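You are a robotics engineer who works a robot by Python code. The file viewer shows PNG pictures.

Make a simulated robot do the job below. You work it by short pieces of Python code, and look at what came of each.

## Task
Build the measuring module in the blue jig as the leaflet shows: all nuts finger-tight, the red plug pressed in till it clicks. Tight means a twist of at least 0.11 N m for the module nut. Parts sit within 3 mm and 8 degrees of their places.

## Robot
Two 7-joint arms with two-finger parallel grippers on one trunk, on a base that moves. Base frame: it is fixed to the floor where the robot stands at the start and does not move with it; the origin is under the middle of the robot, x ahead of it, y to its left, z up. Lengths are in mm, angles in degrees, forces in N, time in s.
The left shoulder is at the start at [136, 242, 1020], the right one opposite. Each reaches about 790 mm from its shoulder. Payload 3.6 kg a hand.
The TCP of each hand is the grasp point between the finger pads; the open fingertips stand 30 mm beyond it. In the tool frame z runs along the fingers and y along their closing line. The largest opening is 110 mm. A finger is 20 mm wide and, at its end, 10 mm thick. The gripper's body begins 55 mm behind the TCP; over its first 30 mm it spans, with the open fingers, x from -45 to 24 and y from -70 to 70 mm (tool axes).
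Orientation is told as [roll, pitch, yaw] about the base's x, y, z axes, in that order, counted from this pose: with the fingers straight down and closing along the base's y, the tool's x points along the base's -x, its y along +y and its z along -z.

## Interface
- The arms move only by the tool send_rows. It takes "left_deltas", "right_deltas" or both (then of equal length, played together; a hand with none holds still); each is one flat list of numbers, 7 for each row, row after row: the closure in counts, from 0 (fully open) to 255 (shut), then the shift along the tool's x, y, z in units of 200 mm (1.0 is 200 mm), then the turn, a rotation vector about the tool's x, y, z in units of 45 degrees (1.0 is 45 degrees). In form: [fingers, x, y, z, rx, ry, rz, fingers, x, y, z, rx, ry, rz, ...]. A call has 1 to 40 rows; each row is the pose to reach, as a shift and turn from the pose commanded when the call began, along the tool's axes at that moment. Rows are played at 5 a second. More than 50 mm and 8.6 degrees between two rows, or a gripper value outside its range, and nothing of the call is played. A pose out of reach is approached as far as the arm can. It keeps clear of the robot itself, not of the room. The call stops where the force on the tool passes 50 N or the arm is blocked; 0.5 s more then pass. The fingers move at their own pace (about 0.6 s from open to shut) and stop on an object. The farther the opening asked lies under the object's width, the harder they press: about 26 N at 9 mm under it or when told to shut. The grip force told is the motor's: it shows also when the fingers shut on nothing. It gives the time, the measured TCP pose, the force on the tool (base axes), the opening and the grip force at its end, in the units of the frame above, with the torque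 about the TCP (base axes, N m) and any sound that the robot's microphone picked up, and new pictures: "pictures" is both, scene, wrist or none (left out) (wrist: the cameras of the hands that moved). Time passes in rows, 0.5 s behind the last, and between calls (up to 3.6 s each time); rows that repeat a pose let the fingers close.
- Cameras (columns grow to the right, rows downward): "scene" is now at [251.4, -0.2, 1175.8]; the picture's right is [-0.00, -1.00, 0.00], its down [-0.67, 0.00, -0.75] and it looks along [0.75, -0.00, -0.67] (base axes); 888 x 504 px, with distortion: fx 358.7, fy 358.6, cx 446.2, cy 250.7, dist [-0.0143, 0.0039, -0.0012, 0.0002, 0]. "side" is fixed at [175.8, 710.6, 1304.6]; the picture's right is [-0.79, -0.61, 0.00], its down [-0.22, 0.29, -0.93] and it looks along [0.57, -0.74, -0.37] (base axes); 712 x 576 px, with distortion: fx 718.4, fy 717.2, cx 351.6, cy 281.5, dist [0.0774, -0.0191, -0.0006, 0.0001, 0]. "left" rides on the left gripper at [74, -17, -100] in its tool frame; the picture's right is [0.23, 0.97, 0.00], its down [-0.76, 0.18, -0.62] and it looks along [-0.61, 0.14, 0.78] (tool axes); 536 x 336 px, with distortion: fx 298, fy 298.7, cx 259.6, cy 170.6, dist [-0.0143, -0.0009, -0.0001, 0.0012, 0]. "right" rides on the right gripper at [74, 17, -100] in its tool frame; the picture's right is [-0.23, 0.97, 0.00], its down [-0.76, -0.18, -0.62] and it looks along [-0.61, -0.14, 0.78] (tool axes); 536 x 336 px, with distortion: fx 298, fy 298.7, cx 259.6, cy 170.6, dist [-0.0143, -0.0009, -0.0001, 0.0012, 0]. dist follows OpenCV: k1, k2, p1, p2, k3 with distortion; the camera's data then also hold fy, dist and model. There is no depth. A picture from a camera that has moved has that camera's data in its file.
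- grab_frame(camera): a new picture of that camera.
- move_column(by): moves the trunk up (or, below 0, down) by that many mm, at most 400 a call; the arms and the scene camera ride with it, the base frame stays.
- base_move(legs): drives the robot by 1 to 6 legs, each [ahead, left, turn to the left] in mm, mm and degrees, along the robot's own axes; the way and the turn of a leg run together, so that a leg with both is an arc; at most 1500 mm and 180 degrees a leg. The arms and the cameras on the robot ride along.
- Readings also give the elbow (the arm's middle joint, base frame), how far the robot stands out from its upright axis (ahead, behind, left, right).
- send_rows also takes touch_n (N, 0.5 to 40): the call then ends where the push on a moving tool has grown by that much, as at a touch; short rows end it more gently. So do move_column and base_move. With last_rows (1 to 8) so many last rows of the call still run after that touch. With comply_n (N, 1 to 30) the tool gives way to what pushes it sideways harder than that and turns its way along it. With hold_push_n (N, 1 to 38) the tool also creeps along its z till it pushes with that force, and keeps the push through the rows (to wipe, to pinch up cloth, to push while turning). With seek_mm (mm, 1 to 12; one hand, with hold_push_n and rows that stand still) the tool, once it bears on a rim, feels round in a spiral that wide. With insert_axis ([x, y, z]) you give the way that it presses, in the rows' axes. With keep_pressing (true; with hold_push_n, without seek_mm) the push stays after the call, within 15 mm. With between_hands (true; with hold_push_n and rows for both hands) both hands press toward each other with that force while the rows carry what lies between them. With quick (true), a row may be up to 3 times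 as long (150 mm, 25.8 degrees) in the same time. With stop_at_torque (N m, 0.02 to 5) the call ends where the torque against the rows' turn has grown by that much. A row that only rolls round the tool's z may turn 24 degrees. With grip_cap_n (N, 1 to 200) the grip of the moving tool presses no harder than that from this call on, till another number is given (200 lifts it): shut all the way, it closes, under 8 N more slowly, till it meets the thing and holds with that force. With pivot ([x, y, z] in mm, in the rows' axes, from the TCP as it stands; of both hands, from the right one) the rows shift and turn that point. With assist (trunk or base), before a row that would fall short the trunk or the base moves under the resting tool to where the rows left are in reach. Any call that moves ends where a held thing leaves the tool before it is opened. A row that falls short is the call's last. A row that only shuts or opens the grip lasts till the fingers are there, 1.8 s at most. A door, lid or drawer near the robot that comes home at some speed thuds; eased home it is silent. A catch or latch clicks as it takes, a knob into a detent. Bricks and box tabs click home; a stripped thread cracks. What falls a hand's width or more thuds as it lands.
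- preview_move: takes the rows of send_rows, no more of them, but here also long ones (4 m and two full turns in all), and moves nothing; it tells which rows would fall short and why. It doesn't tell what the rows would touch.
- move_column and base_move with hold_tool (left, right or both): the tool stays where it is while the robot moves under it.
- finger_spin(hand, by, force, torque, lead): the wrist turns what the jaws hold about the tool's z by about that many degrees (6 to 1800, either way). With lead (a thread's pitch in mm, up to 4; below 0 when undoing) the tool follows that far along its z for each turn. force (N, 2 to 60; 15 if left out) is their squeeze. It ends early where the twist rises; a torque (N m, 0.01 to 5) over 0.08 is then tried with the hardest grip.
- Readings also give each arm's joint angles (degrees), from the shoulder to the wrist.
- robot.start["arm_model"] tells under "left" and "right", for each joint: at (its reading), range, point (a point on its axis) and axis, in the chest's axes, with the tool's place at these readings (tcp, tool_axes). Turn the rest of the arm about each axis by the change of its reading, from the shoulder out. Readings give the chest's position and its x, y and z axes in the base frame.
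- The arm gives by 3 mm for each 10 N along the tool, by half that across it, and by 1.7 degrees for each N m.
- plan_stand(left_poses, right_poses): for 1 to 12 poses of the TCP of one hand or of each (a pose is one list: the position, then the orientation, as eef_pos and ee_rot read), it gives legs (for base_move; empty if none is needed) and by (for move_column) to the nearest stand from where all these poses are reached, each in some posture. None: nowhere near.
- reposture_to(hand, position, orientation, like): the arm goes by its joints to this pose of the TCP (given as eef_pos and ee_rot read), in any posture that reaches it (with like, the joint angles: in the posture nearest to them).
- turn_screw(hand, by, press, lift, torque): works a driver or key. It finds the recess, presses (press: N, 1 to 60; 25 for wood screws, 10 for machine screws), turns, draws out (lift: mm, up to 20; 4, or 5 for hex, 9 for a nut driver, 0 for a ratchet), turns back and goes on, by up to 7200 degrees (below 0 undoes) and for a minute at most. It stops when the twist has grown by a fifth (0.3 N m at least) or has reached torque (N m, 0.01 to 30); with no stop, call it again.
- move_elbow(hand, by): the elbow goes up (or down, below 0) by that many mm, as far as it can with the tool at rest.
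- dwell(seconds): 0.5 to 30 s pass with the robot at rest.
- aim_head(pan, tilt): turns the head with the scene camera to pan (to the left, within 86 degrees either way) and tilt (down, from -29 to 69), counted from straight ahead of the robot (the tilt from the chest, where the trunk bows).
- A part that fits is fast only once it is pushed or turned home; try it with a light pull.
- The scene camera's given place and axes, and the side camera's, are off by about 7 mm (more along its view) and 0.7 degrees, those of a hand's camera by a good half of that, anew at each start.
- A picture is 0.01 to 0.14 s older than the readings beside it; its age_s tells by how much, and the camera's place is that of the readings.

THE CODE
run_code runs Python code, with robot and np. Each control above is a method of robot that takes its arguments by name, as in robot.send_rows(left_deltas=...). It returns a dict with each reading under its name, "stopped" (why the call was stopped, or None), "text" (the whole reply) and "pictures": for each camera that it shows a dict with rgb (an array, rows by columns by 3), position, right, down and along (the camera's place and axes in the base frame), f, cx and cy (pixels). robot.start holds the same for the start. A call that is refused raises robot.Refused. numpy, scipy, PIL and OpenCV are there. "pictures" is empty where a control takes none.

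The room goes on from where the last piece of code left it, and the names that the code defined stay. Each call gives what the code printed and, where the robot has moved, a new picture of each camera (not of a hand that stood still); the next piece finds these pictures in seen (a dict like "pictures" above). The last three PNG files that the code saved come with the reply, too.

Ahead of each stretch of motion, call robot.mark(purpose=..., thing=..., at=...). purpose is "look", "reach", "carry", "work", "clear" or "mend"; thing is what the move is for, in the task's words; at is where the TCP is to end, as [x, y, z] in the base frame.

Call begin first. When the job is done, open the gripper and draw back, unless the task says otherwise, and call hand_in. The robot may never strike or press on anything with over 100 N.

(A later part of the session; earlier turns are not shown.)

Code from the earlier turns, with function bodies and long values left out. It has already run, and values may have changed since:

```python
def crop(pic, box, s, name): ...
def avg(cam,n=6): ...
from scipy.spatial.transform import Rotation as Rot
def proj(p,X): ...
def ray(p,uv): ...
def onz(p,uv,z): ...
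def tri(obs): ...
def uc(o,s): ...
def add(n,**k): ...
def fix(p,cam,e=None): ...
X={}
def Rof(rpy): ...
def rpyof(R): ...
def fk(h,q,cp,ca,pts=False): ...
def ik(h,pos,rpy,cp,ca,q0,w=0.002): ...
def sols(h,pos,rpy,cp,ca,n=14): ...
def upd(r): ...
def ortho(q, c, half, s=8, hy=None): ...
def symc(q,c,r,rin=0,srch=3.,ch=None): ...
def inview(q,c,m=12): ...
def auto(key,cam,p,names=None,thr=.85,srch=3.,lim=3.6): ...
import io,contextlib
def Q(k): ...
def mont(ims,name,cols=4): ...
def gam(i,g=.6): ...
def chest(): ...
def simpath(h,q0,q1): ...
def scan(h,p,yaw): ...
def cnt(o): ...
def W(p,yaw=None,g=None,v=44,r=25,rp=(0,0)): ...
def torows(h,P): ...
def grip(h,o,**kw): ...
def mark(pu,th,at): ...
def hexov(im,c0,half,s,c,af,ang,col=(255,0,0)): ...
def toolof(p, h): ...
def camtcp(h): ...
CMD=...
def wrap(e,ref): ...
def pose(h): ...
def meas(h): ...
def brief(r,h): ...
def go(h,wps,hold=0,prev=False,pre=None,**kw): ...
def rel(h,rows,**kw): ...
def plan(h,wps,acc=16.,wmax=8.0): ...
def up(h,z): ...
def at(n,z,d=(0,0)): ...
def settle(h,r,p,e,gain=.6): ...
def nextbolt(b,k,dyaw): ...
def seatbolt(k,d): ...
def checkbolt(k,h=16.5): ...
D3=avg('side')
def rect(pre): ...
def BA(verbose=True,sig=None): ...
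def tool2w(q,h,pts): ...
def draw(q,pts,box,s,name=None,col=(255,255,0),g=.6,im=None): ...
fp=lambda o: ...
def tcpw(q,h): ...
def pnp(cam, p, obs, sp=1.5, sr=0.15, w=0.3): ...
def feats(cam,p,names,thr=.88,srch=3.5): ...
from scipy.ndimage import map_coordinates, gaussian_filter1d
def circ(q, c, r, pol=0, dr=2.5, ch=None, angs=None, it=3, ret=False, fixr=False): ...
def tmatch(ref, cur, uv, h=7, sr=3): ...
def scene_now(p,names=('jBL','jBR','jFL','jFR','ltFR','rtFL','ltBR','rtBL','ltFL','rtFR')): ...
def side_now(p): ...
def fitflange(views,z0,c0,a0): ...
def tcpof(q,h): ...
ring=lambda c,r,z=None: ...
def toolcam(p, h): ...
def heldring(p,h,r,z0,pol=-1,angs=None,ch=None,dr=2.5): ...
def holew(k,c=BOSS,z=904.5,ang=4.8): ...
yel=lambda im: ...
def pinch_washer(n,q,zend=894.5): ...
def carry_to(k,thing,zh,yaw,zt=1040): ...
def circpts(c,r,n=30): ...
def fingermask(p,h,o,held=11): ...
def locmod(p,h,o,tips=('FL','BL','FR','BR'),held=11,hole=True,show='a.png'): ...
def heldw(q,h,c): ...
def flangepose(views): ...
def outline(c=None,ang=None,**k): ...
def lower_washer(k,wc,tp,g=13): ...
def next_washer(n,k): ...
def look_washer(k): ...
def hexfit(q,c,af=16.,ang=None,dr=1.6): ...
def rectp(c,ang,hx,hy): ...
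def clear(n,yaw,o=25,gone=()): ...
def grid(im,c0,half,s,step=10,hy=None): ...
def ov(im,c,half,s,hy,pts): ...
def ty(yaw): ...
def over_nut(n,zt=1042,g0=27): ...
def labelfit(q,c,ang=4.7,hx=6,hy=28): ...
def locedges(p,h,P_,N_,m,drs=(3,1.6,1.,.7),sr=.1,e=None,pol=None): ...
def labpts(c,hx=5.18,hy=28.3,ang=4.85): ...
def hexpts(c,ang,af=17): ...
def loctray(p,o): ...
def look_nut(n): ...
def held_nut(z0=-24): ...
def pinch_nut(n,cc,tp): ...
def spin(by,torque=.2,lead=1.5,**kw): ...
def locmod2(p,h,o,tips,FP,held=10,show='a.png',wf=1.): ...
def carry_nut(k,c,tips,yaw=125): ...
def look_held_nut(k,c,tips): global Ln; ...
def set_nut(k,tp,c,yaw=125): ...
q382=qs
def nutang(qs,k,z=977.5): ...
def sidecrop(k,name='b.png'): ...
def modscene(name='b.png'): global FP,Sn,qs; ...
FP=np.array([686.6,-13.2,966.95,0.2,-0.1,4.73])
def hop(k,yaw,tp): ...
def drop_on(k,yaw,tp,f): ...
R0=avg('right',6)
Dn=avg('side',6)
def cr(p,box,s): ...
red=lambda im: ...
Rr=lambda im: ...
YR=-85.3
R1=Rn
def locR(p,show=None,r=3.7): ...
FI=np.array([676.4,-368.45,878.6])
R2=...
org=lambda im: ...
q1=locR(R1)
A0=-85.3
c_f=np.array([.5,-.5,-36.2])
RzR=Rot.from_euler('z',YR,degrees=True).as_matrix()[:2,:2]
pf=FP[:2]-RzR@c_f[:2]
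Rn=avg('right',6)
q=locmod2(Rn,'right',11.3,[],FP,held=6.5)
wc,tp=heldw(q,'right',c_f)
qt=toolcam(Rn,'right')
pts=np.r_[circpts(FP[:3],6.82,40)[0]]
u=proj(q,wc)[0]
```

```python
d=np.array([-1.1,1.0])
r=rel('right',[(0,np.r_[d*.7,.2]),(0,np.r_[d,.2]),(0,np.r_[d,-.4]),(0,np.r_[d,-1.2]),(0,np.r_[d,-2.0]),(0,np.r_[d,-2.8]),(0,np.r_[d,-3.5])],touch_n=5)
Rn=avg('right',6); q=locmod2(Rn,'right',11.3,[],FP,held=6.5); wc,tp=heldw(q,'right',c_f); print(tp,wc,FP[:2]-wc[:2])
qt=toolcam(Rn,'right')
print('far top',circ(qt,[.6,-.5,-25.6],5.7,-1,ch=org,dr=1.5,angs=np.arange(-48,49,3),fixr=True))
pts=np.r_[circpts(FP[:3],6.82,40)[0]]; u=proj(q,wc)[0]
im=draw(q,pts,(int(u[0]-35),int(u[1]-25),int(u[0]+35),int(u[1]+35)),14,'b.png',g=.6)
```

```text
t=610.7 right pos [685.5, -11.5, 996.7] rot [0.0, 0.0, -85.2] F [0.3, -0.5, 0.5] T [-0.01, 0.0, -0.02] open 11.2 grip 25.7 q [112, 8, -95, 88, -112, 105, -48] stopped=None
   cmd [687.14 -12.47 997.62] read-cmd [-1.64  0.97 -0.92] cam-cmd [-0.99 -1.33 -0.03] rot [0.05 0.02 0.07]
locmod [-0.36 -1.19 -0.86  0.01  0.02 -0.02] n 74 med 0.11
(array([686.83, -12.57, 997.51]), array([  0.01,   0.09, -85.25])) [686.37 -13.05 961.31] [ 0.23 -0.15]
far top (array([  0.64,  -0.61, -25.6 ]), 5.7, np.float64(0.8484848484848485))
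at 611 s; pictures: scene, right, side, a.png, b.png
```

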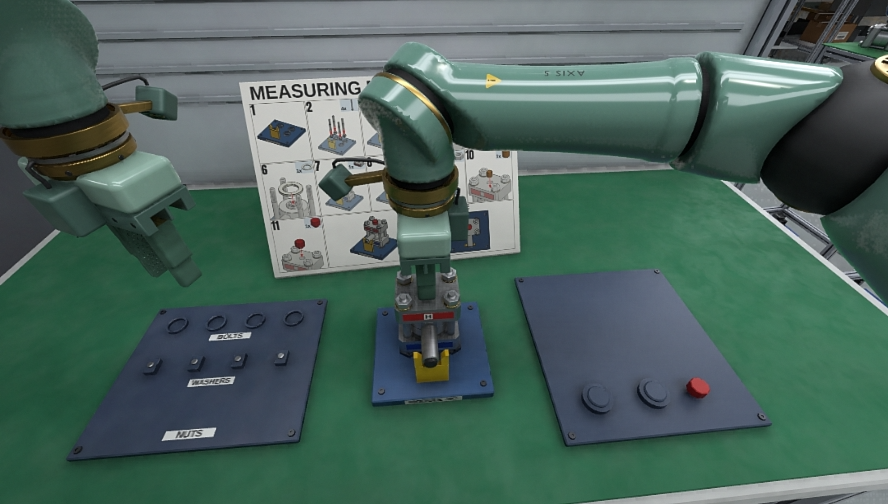

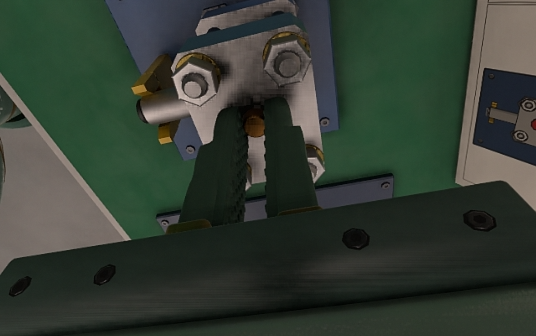

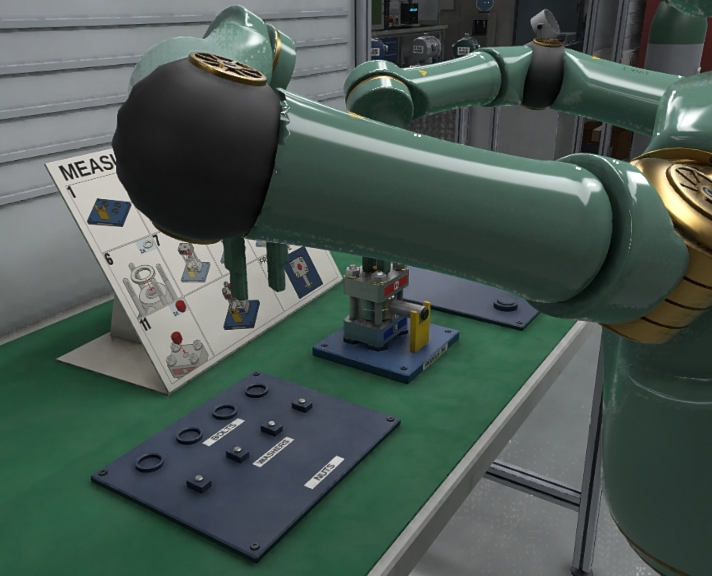

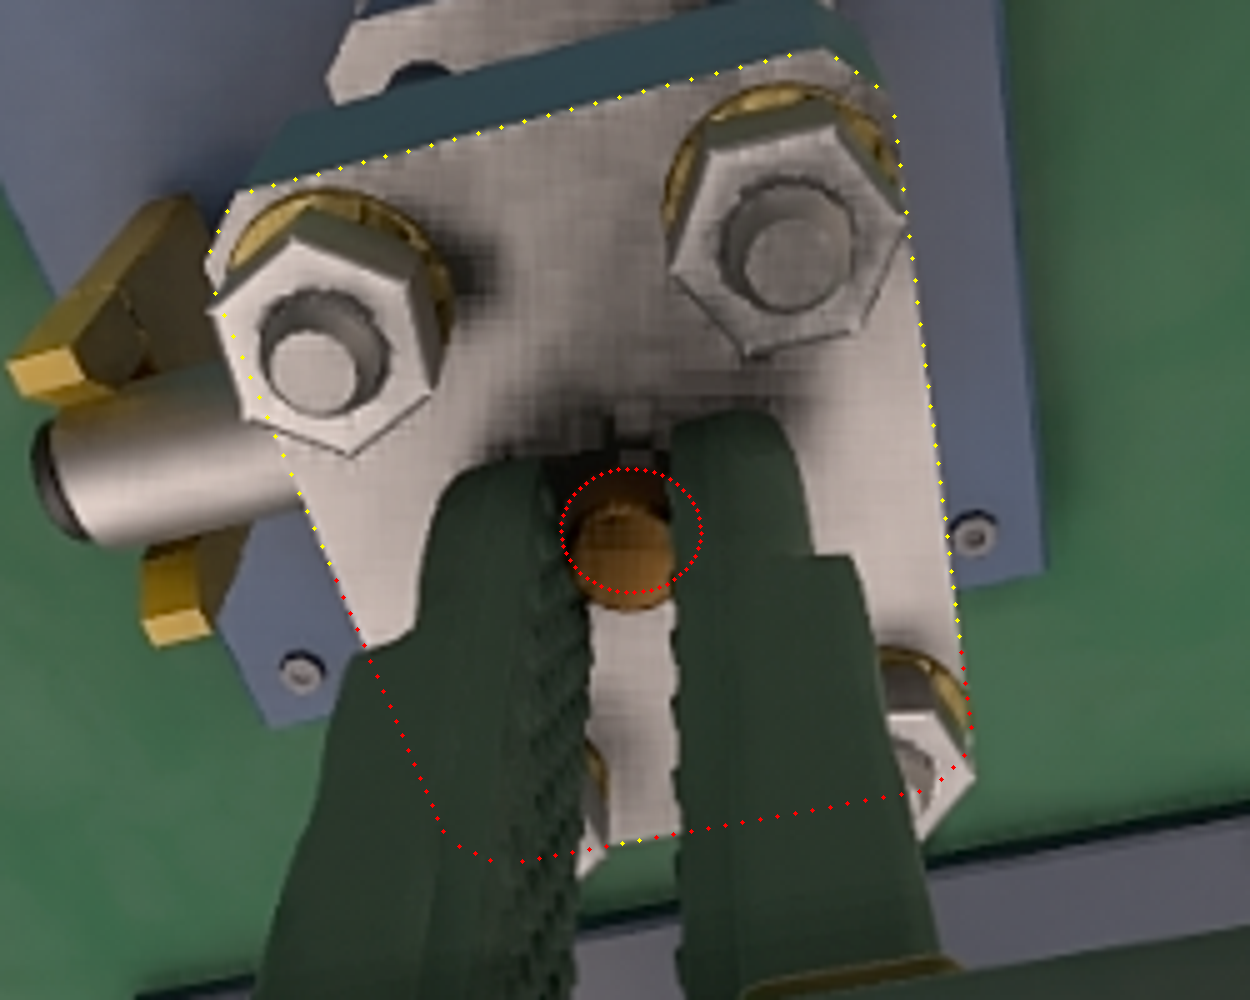

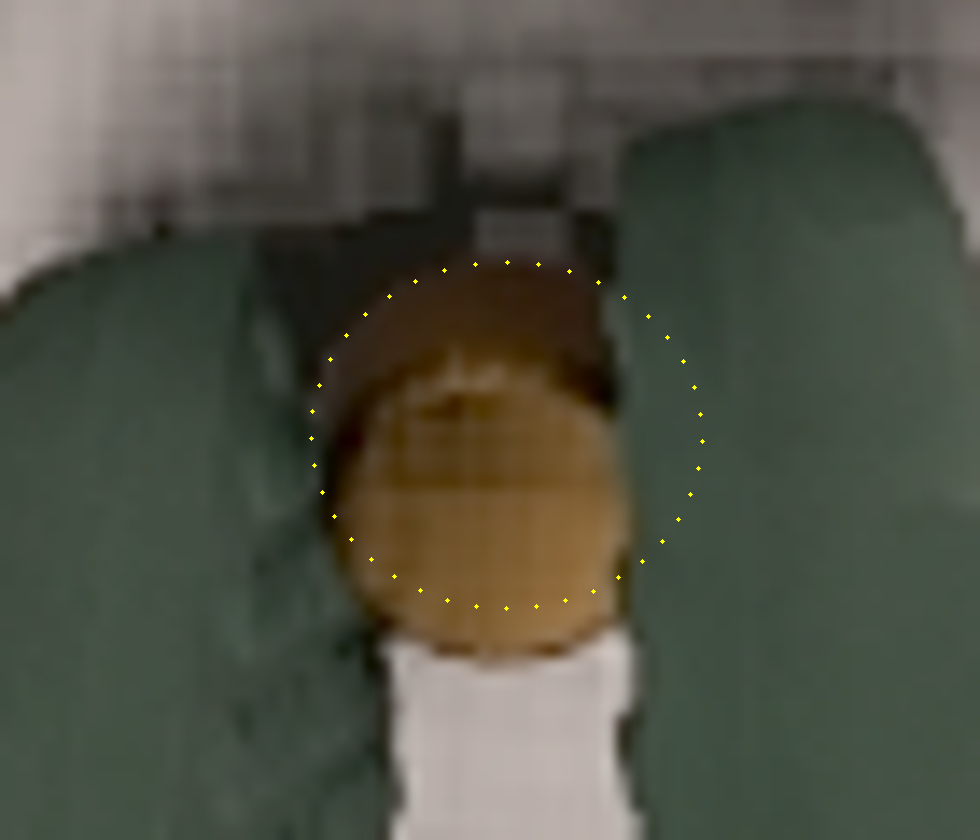

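```python
CMD['right'][0]=tp[0].copy()
mark('clear','filter',up('right',1008))
r=go('right',[W(up('right',1000),YR,22,v=2,r=0),W(up('right',1010),YR,26,v=8)],pre=20)
print(r['text'][-200:])
Rn=avg('right',6); R5=Rn; q=locmod2(Rn,'right',26,[],FP,held=0); q5=q; print(tcpw(q,'right'))
pts=np.r_[circpts(FP[:3],6.82,40)[0],circpts(FP[:3]-[0,0,9],5.5,30)[0]]; u=proj(q,FP[:3])[0]
im=draw(q,pts,(int(u[0]-30),int(u[1]-25),int(u[0]+30),int(u[1]+25)),16,'b.png',g=.5)
```

```text
t=612.3 right pos [684.7, -12.8, 1009.7] rot [-0.1, 0.0, -85.2] F [0.9, 0.0, 0.3] T [0.0, -0.01, 0.04] open 26.4 grip 0.0 q [114, 8, -95, 87, -111, 106, -50] stopped=None
   cmd [ 686.83  -12.57 1010.  ] read-cmd [-2.13 -0.23 -0.3 ] cam-cmd [-1.23 -0.31  0.61] rot [-0.09  0.04 -0.02]
.1]
stands out: [540.0, 318.0, 566.0, 312.0]
chest position: [276.8, -35.1, 1143.0]
chest axes: [[0.9817, -0.0001, -0.1903], [0.0, 1.0, -0.0002], [0.1903, 0.0001, 0.9817]]
head pan, tilt: [-0.1, 41.7]
locmod [ 0.67  0.07 -0.51  0.01  0.04 -0.14] n 122 med 0.11
(array([ 687.16,  -13.  , 1011.03]), array([ -0.13,   0.11, -85.31]))
at 612 s; pictures: scene, right, side, a.png, b.png
```

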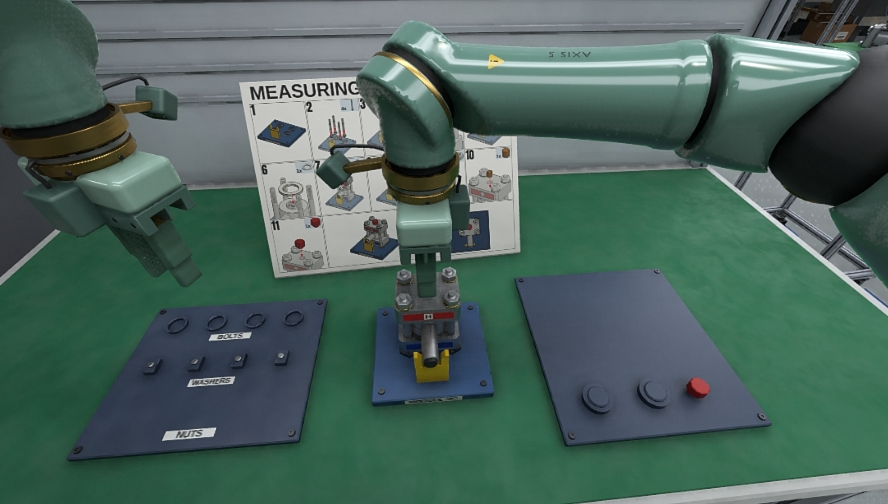

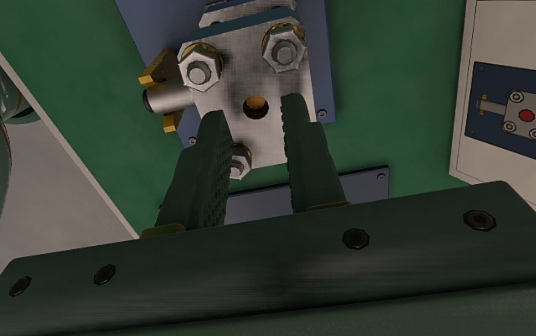

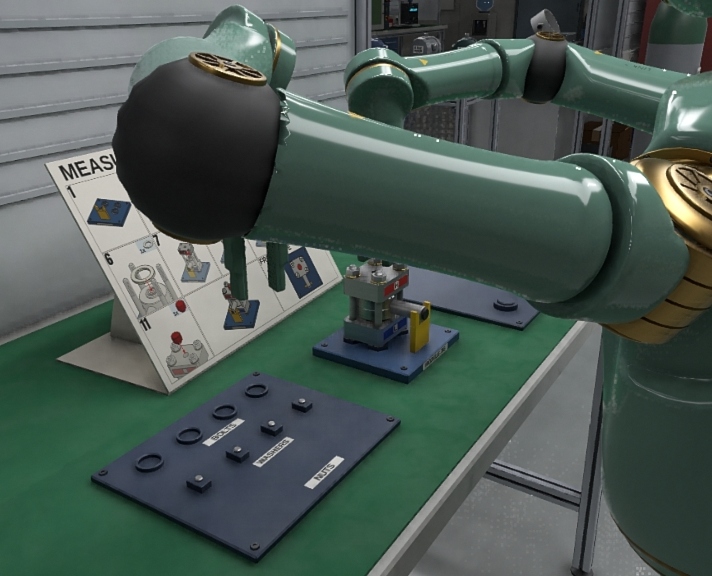

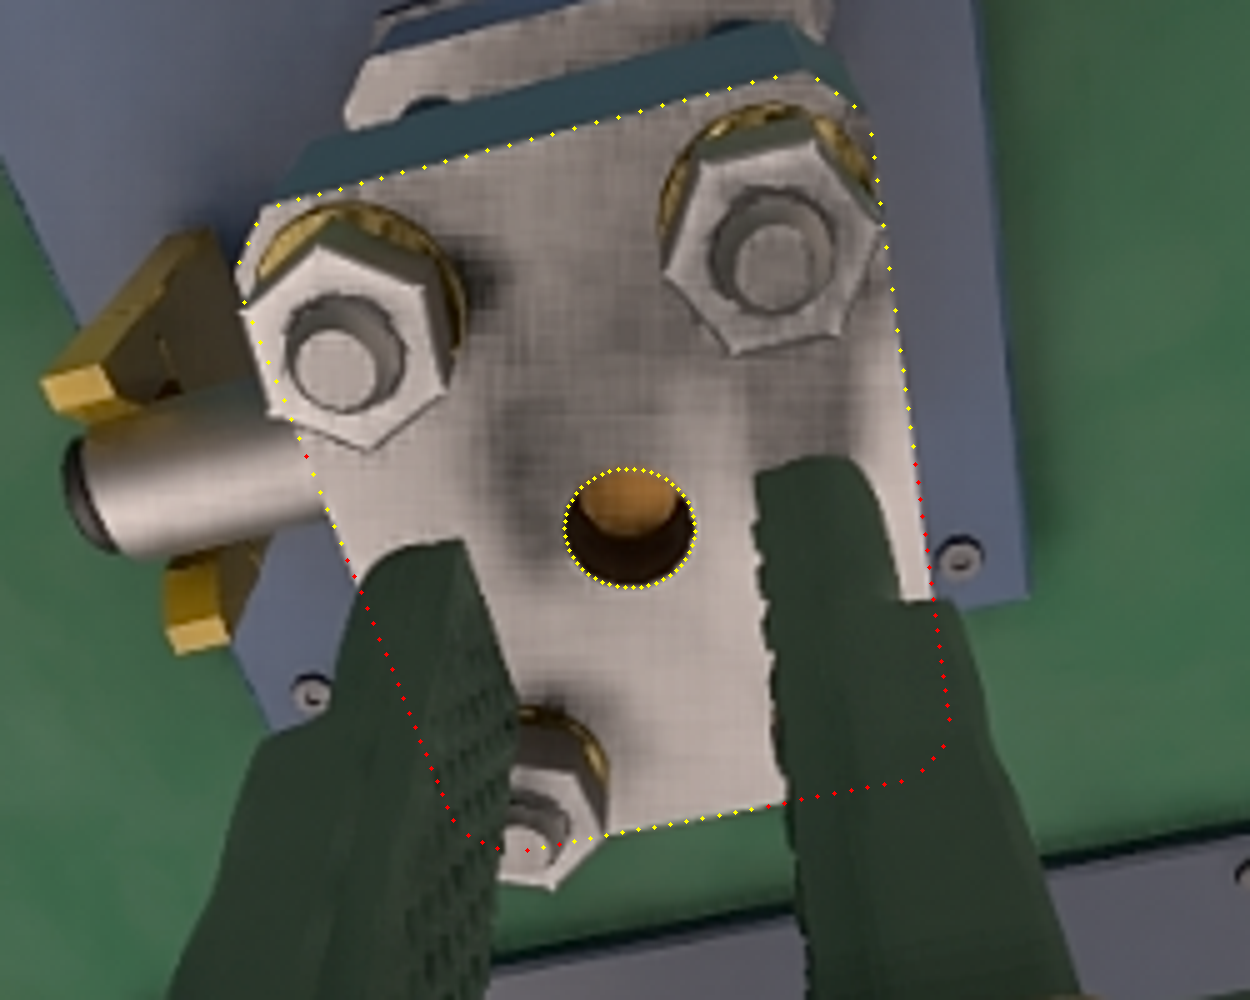

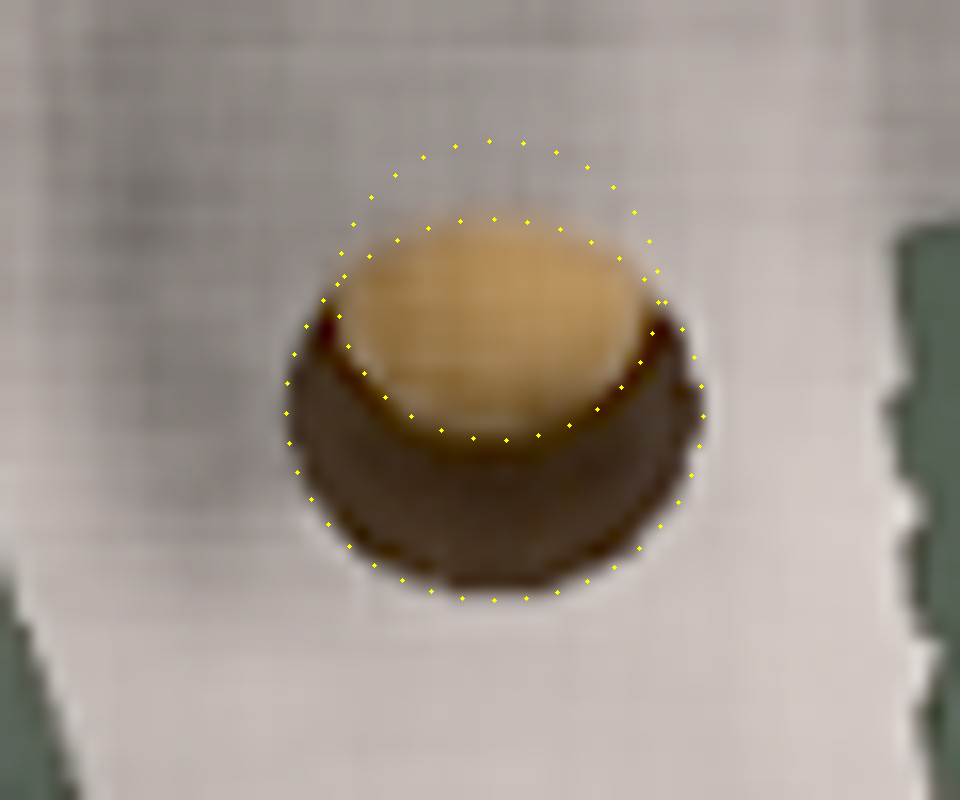

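```python
with contextlib.redirect_stdout(io.StringIO()): q1=locR(R1); qa=locR(R0)
PL=X['plug2'].copy()
obs=[]
for q in(q1,qa,q382):
    c,s=symc(q,PL,11.3,srch=2.5,ch=lambda im:np.clip(im[...,0],np.percentile(im[...,0],60),255)); print(c,s); obs.append((q,proj(q,c)[0]))
t=tri(obs); print(t); PL=t[0]
ims=[grid(gam(ortho(q,PL,20,16),.7),PL,20,16) for q in(q1,qa)]
mont(ims,'a.png',2)
ims=[]
for q in(q1,q382):
    pts=np.concatenate([circpts([PL[0],PL[1],z],r,36)[0] for z,r in((PL[2],10.7),(PL[2]-10,10.7),(867.7,6.5))]); u=proj(q,PL-[0,0,6])[0]; h=35 if q is q1 else 20
    ims.append(np.array(draw(q,pts,(int(u[0]-h),int(u[1]-h),int(u[0]+h),int(u[1]+h)),700//(2*h),g=.6).resize((700,700))))
mont(ims,'b.png',2)
u=proj(side_now(D3 if 'D3' in globals() else Dn),PL)[0]; print(u)
```

```text
[ 605.29 -344.94  885.03] 0.9736733436584473
[ 605.7  -344.78  885.03] 0.9878242611885071
[ 605.22 -345.24  885.03] 0.9745888710021973
(array([ 605.36, -345.02,  884.93]), [array([0.3, 0.1]), array([-0.3,  0.3]), array([-0.3, -0.1])])
Traceback (most recent call last):
  File "code111", line 13, in <module>
    mont(ims,'b.png',2)
    ~~~~^^^^^^^^^^^^^^^
  File "code13", line 53, in mont
    h=max(i.shape[0] for i in ims); w=max(i.shape[1] for i in ims); rows=-(-len(ims)//cols)
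  File "code13", line 53, in <genexpr>
    h=max(i.shape[0] for i in ims); w=max(i.shape[1] for i in ims); rows=-(-len(ims)//cols)
          ~~~~~~~^^^
IndexError: tuple index out of range
at 612 s; pictures: a.png
```

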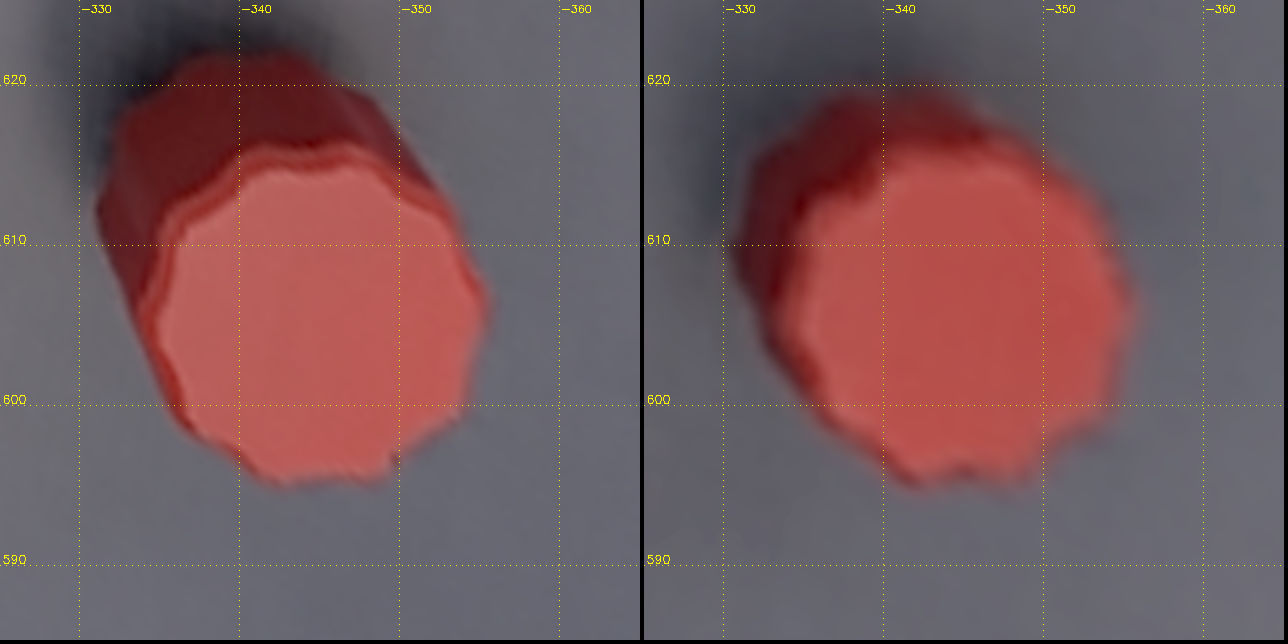

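```python
mark('reach','red plug',[PL[0],PL[1],907])
go('right',[W(up('right',1040),YR,30,r=20,v=25),W([PL[0]+4,PL[1]+15,1020],YR,34,r=60),W([PL[0],PL[1],960],YR,34,r=20),W([PL[0],PL[1],922],YR,34,v=22)])
Rn=avg('right',6); R6=Rn; q=locR(Rn,'b.png'); tp=tcpw(q,'right'); print(tp)
topch=lambda im:np.clip(im[...,0],np.percentile(im[...,0],60),255)
cp=symc(q,PL,11.3,srch=2.5,ch=topch); print(cp)
c=cp[0]
pts=np.concatenate([circpts([c[0],c[1],z],r,36)[0] for z,r in((c[2],10.2),(c[2]-10,11),(867.7,6.5))]); u=proj(q,c-[0,0,6])[0]
im=draw(q,pts,(int(u[0]-40),int(u[1]-35),int(u[0]+40),int(u[1]+35)),12,'a.png',g=.6)
```

```text
t=615.7 right pos [602.1, -345.1, 923.5] rot [0.0, -0.2, -85.3] F [-0.4, -0.5, 0.4] T [0.0, 0.03, 0.01] open 33.4 grip 0.1 q [112, 72, -108, 128, -122, 99, -69] stopped=None
   cmd [ 605.36 -345.02  922.  ] read-cmd [-3.26 -0.08  1.5 ] cam-cmd [-2.33  0.22  2.79] rot [ 0.   -0.17  0.03]
rtFR (array([ 573.09, -411.28,  869.3 ]), np.float64(3.57997364678238), np.float64(0.9833333333333333))
pnp right [ 1.17 -0.54  0.16  0.01  0.01 -0.  ] res [[0.0, -0.0]]
(array([ 605.05, -344.93,  924.32]), array([  0.01,  -0.14, -85.23]))
(array([ 605.31, -344.94,  884.93]), np.float64(0.9050751328468323))
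at 616 s; pictures: scene, right, side, b.png, a.png
```

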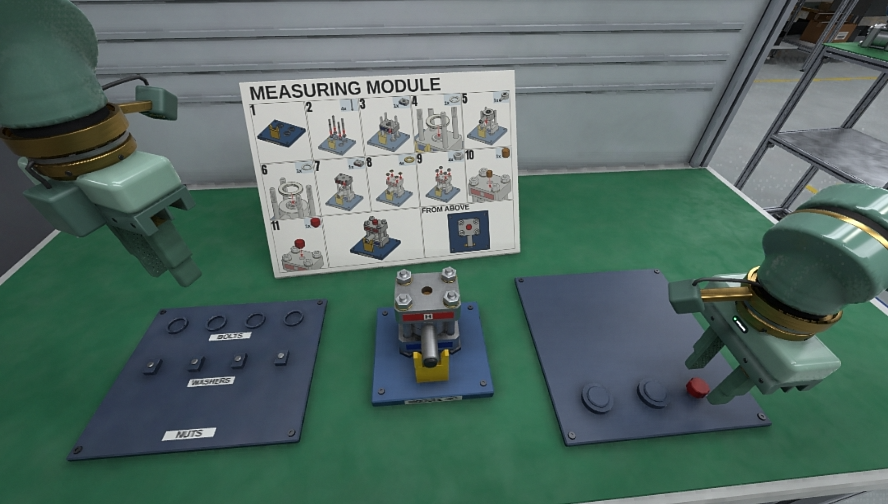

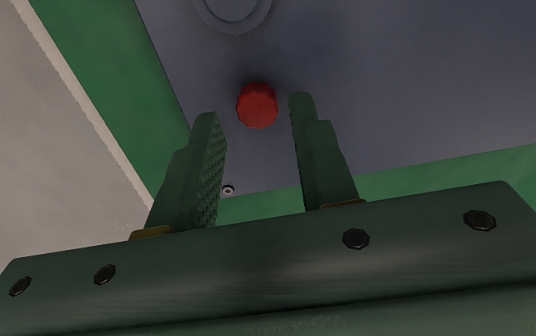

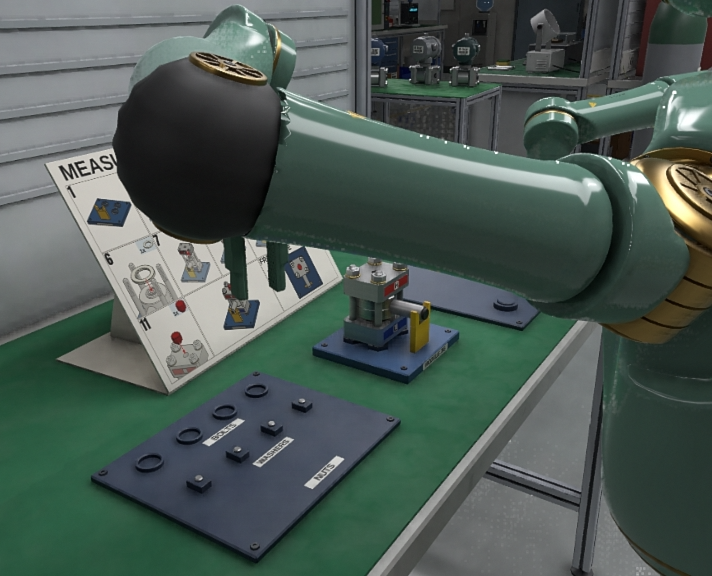

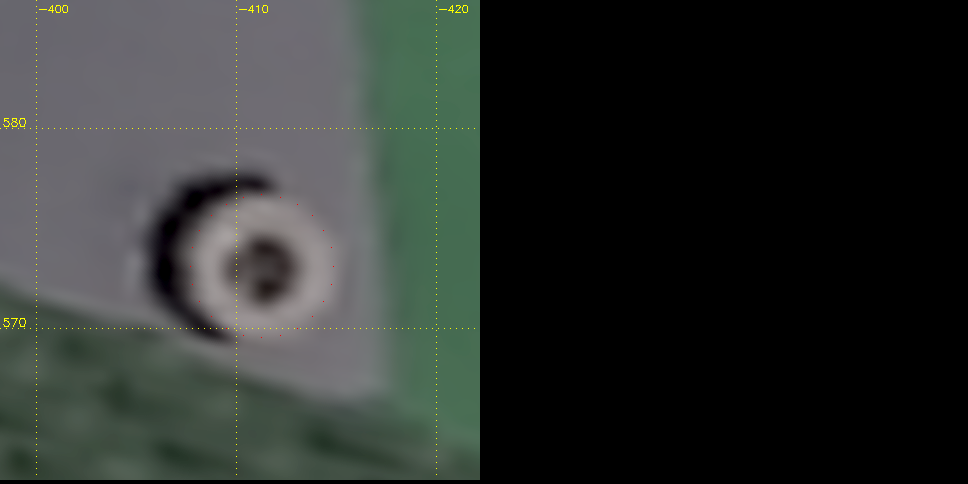

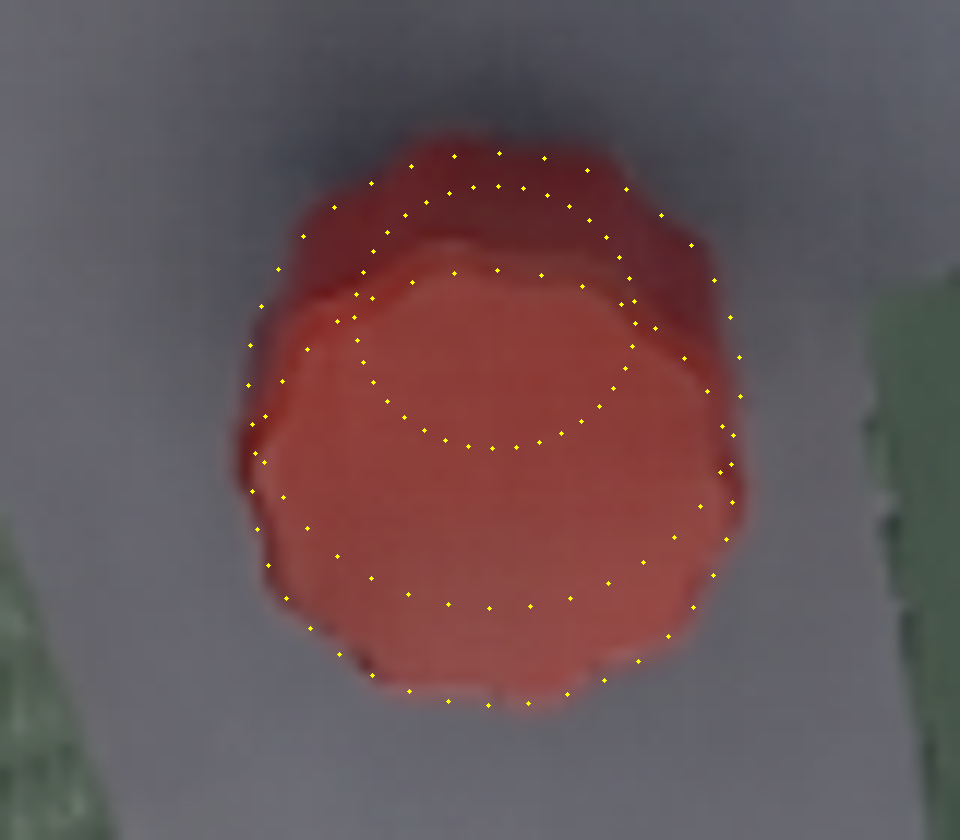

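```python
q6=q
mont([grid(gam(ortho(q6,PL,20,16),.6),PL,20,16),grid(gam(ortho(q6,PL-[0,0,12],20,16),.6),PL-[0,0,12],20,16)],'a.png',2)
for z in(10,11,12,13): print(z,circ(q6,PL-[0,0,z],10.7,-1,ch=red,dr=2,angs=np.arange(30,160,3),fixr=True))
print(circ(q6,PL-[0,0,1],10.7,-1,ch=red,dr=2,angs=np.arange(190,360,3)))
```

```text
10 (array([ 605.57, -344.13,  874.93]), 10.7, np.float64(0.4318181818181818))
11 (array([ 605.52, -344.53,  873.93]), 10.7, np.float64(0.4090909090909091))
12 (array([ 605.41, -344.89,  872.93]), 10.7, np.float64(0.4772727272727273))
13 (array([ 605.35, -345.28,  871.93]), 10.7, np.float64(0.5))
(array([ 605.34, -344.9 ,  883.93]), np.float64(10.696517648322978), np.float64(0.6491228070175439))
at 616 s; pictures: a.png
```

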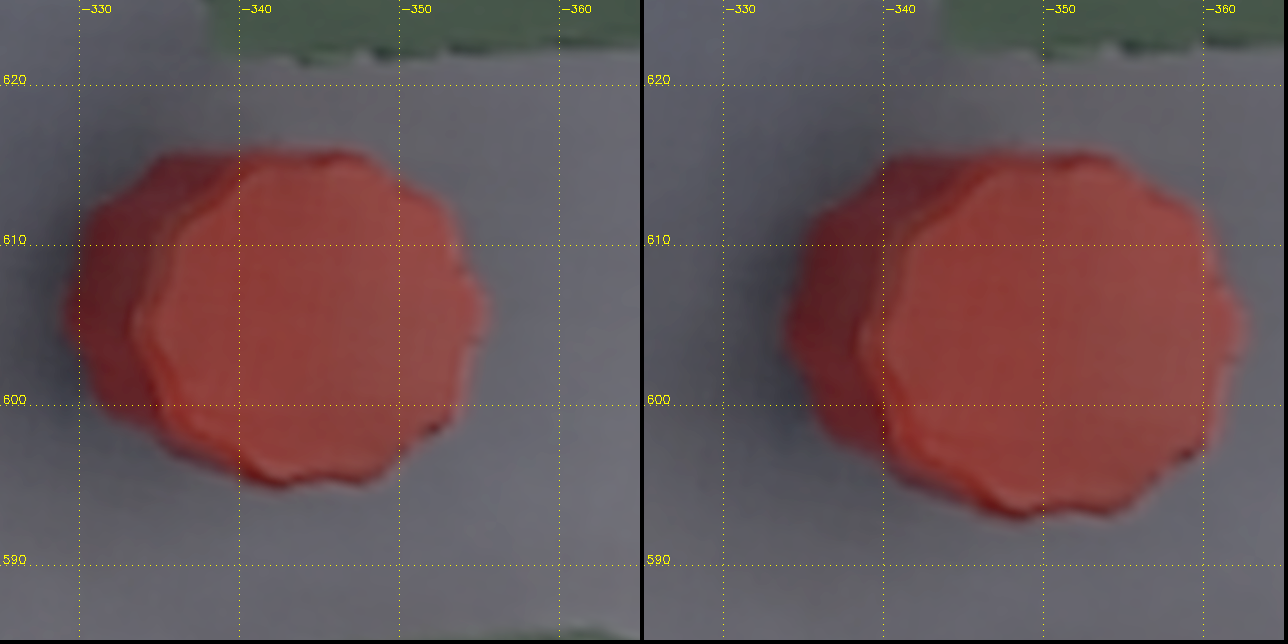

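```python
CMD['right'][0]=tp[0].copy(); PL=np.array([605.35,-344.93,884.93])
r=go('right',[W([PL[0],PL[1],913],YR,34,v=5,r=1),W([PL[0],PL[1],905.9],YR,34,v=3.5)],touch_n=3)
if not r['stopped']:
    r=grip('right',0)
    Rn=avg('right',6); R7=Rn; q=locR(Rn); tp=tcpw(q,'right'); print(tp)
    Rw=Rot.from_euler('xyz',tp[1],degrees=True).as_matrix(); zt=PL[2]-tp[0][2]
    qt=toolcam(Rn,'right')
    a=circ(qt,[0,-.5,zt-1],10.7,-1,ch=red,dr=2,angs=np.arange(-48,49,3),fixr=True); b=circ(qt,[0,-.5,zt-12],10.7,-1,ch=red,dr=2,angs=np.arange(132,229,3),fixr=True); print(a,b)
    print('ref',circ(q6,PL-[0,0,1],10.7,-1,ch=red,dr=2,angs=YR+np.arange(-48,49,3),fixr=True),circ(q6,PL-[0,0,12],10.7,-1,ch=red,dr=2,angs=YR+np.arange(132,229,3),fixr=True))
    mont([grid(gam(ortho(qt,[0,0,z],18,18),.6),[0,0,z],18,18) for z in(zt,zt-12)],'a.png',2)
```

```text
t=617.2 right pos [603.8, -343.8, 904.7] rot [-0.1, -0.2, -85.3] F [0.5, -0.1, -0.4] T [-0.02, 0.02, -0.01] open 33.4 grip 0.0 q [109, 71, -109, 128, -124, 96, -68] stopped=None
   cmd [ 605.35 -344.93  905.9 ] read-cmd [-1.55  1.13 -1.2 ] cam-cmd [-1.13 -1.41 -0.74] rot [-0.05 -0.16 -0.04]
t=617.7 right pos [604.0, -343.8, 904.8] rot [-0.1, -0.2, -85.8] F [0.0, 0.2, 0.6] T [-0.01, -0.01, -0.01] open 20.7 grip 26.2 q [109, 71, -108, 128, -124, 96, -67] stopped=None
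   cmd [ 604.55 -345.01  905.32] read-cmd [-0.55  1.21 -0.52] cam-cmd [ 0.33 -0.77 -0.19] rot [-0.04 -0.16 -0.48]
Traceback (most recent call last):
  File "code104", line 11, in locR
    return pnp('right',p,obs,sr=.08)
  File "code34", line 15, in pnp
    s=least_squares(f,np.zeros(6),loss='soft_l1',f_scale=2); q=fix(p,cam,CAL[cam]+s.x)
  File "code34", line 14, in <lambda>
    f=lambda e: np.r_[(proj(fix(p,cam,CAL[cam]+e),Pw)-uv).ravel()/w,e[:3]/sp,e[3:]/sr]
                       ~~~~^^^^^^^^^^^^^^^^^^^^^^^^^^
  File "code4", line 11, in proj
    X=np.atleast_2d(np.array(X,float)); c=(X-p['position'])@camR(p).T
                                           ~^~~~~~~~~~~~~~
ValueError: operands could not be broadcast together with shapes (1,0) (3,)
at 618 s; pictures: scene, right, side
```

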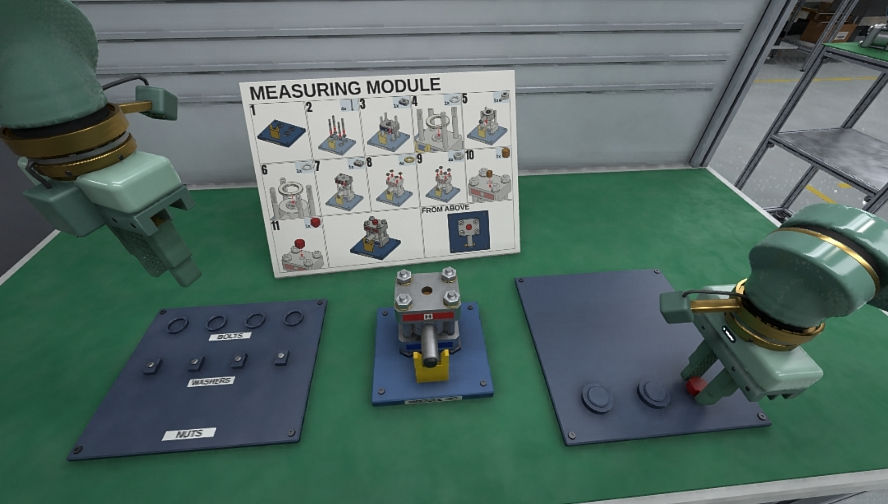

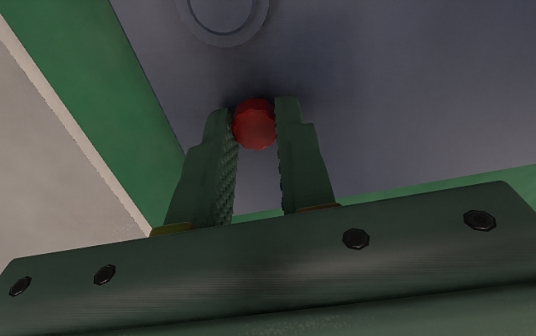

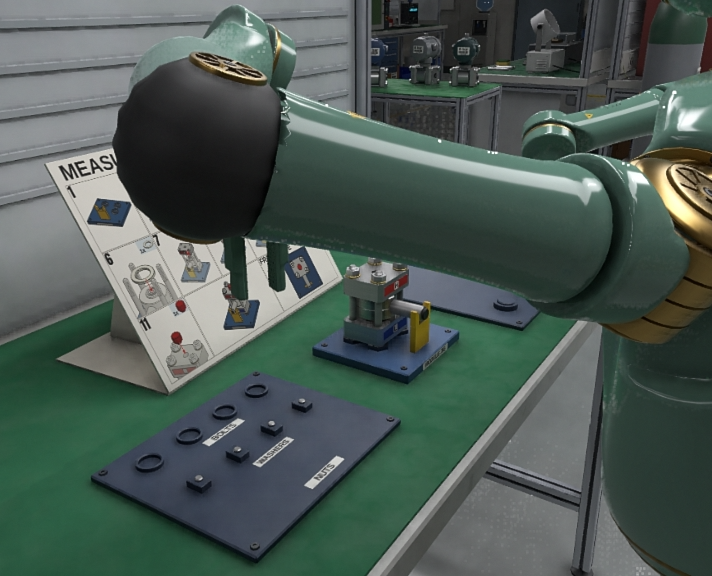

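```python
def edgepts(q,P_,N_,dr=2.5,ch=lambda im:im[...,1]-im[...,2]):
    im=ch(q['rgb'].astype(float)); rs=np.arange(-dr,dr,.04); uv=proj(q,(P_[:,None]+rs[None,:,None]*N_[:,None]).reshape(-1,3))
    g=gaussian_filter1d(map_coordinates(im,[uv[:,1],uv[:,0]],order=3,mode='nearest').reshape(len(P_),-1),8,axis=1,order=1,mode='nearest'); return rs[g.argmax(1)]
q7=fix(R7,'right'); 
ex=(X['rtBR']-X['rtFR']); ex/=np.linalg.norm(ex); ey=np.array([-ex[1],ex[0],0]); o=np.r_[X['rtFR'][:2],867.7]
Pr=np.array([o-7*ey+s*ex for s in np.arange(90,200,4.)]); Nr=np.tile(-ey,(len(Pr),1))
Pf=np.array([o-7*ex+s*ey for s in np.arange(70,140,3.)]); Nf=np.tile(-ex,(len(Pf),1))
for nm,q in(('R6',q6),('R7',q7)):
    print(nm,'right',np.median(edgepts(q,Pr,Nr)),'front',np.median(edgepts(q,Pf,Nf)),'holder',circ(q,[601.8,-291.6,874],19.5,0,dr=3,angs=np.arange(200,340,3)))
print(tcpw(q7,'right'))
mont([grid(gam(ortho(q,[601.8,-295,874],30,11),.6),[601.8,-295,874],30,11) for q in(q6,q7)],'b.png',2)
zt=-20.4; qt=toolcam(R7,'right')
a=circ(qt,[0,-.5,zt-1],10.7,-1,ch=red,dr=2,angs=np.arange(-48,49,3),fixr=True); b=circ(qt,[0,-.5,zt-12],10.7,-1,ch=red,dr=2,angs=np.arange(132,229,3),fixr=True); print(a,b)
print('ref',circ(q6,PL-[0,0,1],10.7,-1,ch=red,dr=2,angs=YR+np.arange(-48,49,3),fixr=True),circ(q6,PL-[0,0,12],10.7,-1,ch=red,dr=2,angs=YR+np.arange(132,229,3),fixr=True))
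print('world',circ(q7,PL-[0,0,1],10.7,-1,ch=red,dr=2,angs=YR+np.arange(-48,49,3),fixr=True))
mont([grid(gam(ortho(qt,[0,0,z],18,18),.6),[0,0,z],18,18) for z in(zt,zt-12)],'a.png',2)
```

```text
R6 right 0.46000000000000263 front 1.4600000000000035 holder (array([ 602.3 , -291.66,  874.  ]), np.float64(18.153999236417633), np.float64(0.9787234042553191))
R7 right 1.4600000000000035 front 2.080000000000004 holder (array([ 601.23, -292.78,  874.  ]), np.float64(17.976314842238878), np.float64(0.9148936170212766))
(array([ 605.66, -346.07,  905.13]), array([ -0.02,  -0.25, -85.78]))
(array([  0.41,  -0.34, -21.4 ]), 10.7, np.float64(0.5757575757575758)) (array([ -0.12,  -0.52, -32.4 ]), 10.7, np.float64(0.6666666666666666))
ref (array([ 605.14, -345.07,  883.93]), 10.7, np.float64(0.5454545454545454)) (array([ 605.41, -344.73,  872.93]), 10.7, np.float64(0.696969696969697))
world (array([ 605.33, -346.48,  883.93]), 10.7, np.float64(0.48484848484848486))
at 618 s; pictures: b.png, a.png
```

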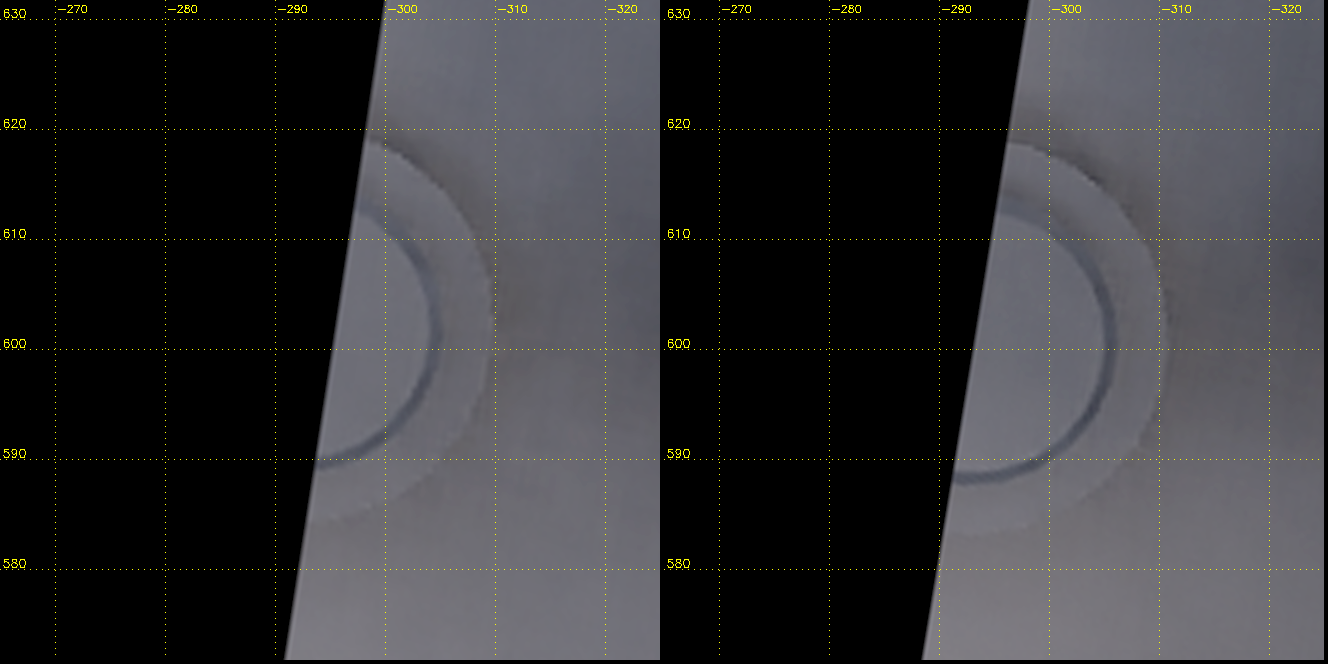

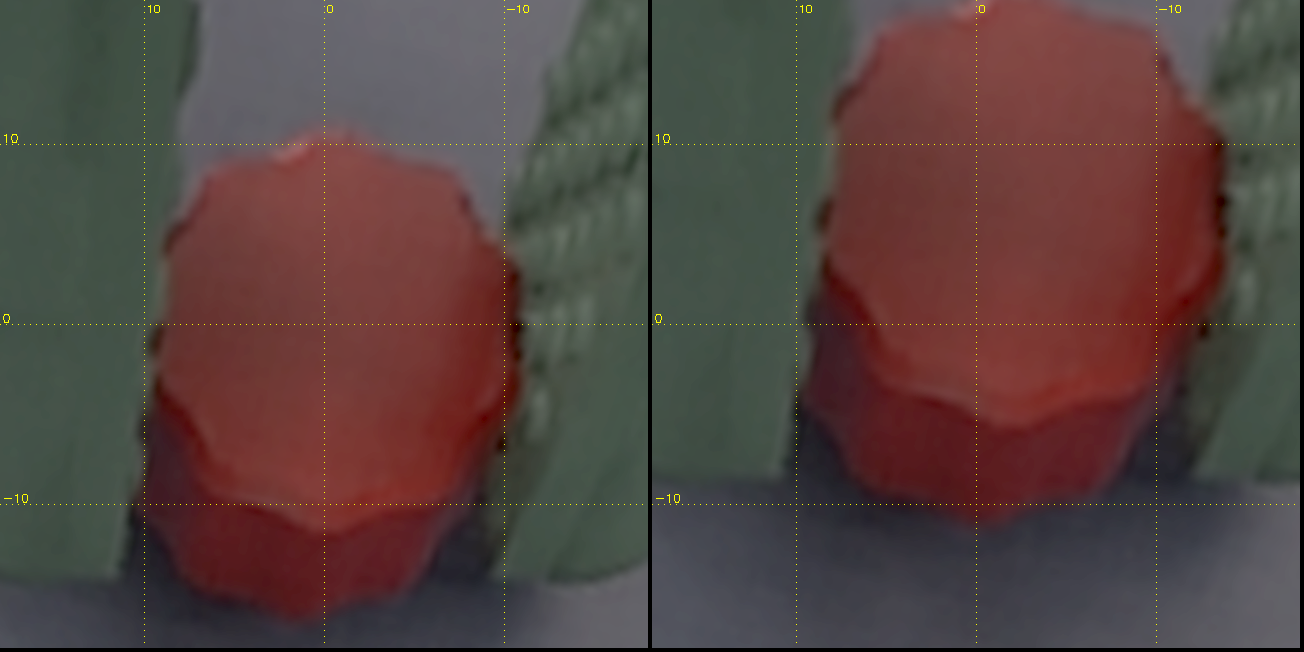

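```python
c_p=np.array([.25,-.45,-37.4]); pp=FP[:2]-RzR@c_p[:2]
mark('carry','red plug',np.r_[pp,1003])
go('right',[W(up('right',935),YR,r=10,v=20),W([612,-320,1040],YR,r=60,v=40),W(np.r_[pp,1043],YR,r=20),W(np.r_[pp,1010],YR,v=14)])
def lookplug():
    global Rn,q
    Rn=avg('right',6); q=locmod2(Rn,'right',20.7,[],FP,held=11.5); wc,tp=heldw(q,'right',c_p); print(tp,wc,FP[:2]-wc[:2])
    qt=toolcam(Rn,'right'); zt=-20.2
    print(circ(qt,[0,-.5,zt-1],10.7,-1,ch=red,dr=2,angs=np.arange(-48,49,3),fixr=True),circ(qt,[0,-.5,zt-12],10.7,-1,ch=red,dr=2,angs=np.arange(132,229,3),fixr=True))
    return wc,tp
wc,tp=lookplug()
Dn=avg('side',4); u=proj(side_now(Dn),FP[:3])[0]; crop(Dn,(int(u[0]-45),int(u[1]-30),int(u[0]+45),int(u[1]+40)),10,'b.png')
```

```text
t=621.3 right pos [687.0, -14.1, 1009.3] rot [0.2, -0.1, -85.2] F [-0.9, 0.1, 0.0] T [-0.01, 0.0, 0.02] open 20.7 grip 26.1 q [114, 8, -95, 88, -111, 106, -49] stopped=None
   cmd [ 687.03  -12.91 1010.  ] read-cmd [-0.03 -1.19 -0.7 ] cam-cmd [ 0.86 -2.23 -1.83] rot [ 0.23 -0.03  0.06]
locmod [-0.57 -0.32 -1.22 -0.01  0.02 -0.1 ] n 72 med 0.13
(array([ 688.29,  -14.35, 1008.94]), array([  0.22,   0.04, -85.19])) [688.   -14.6  971.54] [-1.4  1.4]
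(array([ -0.02,  -0.37, -21.2 ]), 10.7, np.float64(0.5454545454545454)) (array([ -0.16,  -0.52, -32.2 ]), 10.7, np.float64(0.5757575757575758))
at 621 s; pictures: scene, right, side, a.png, b.png
```

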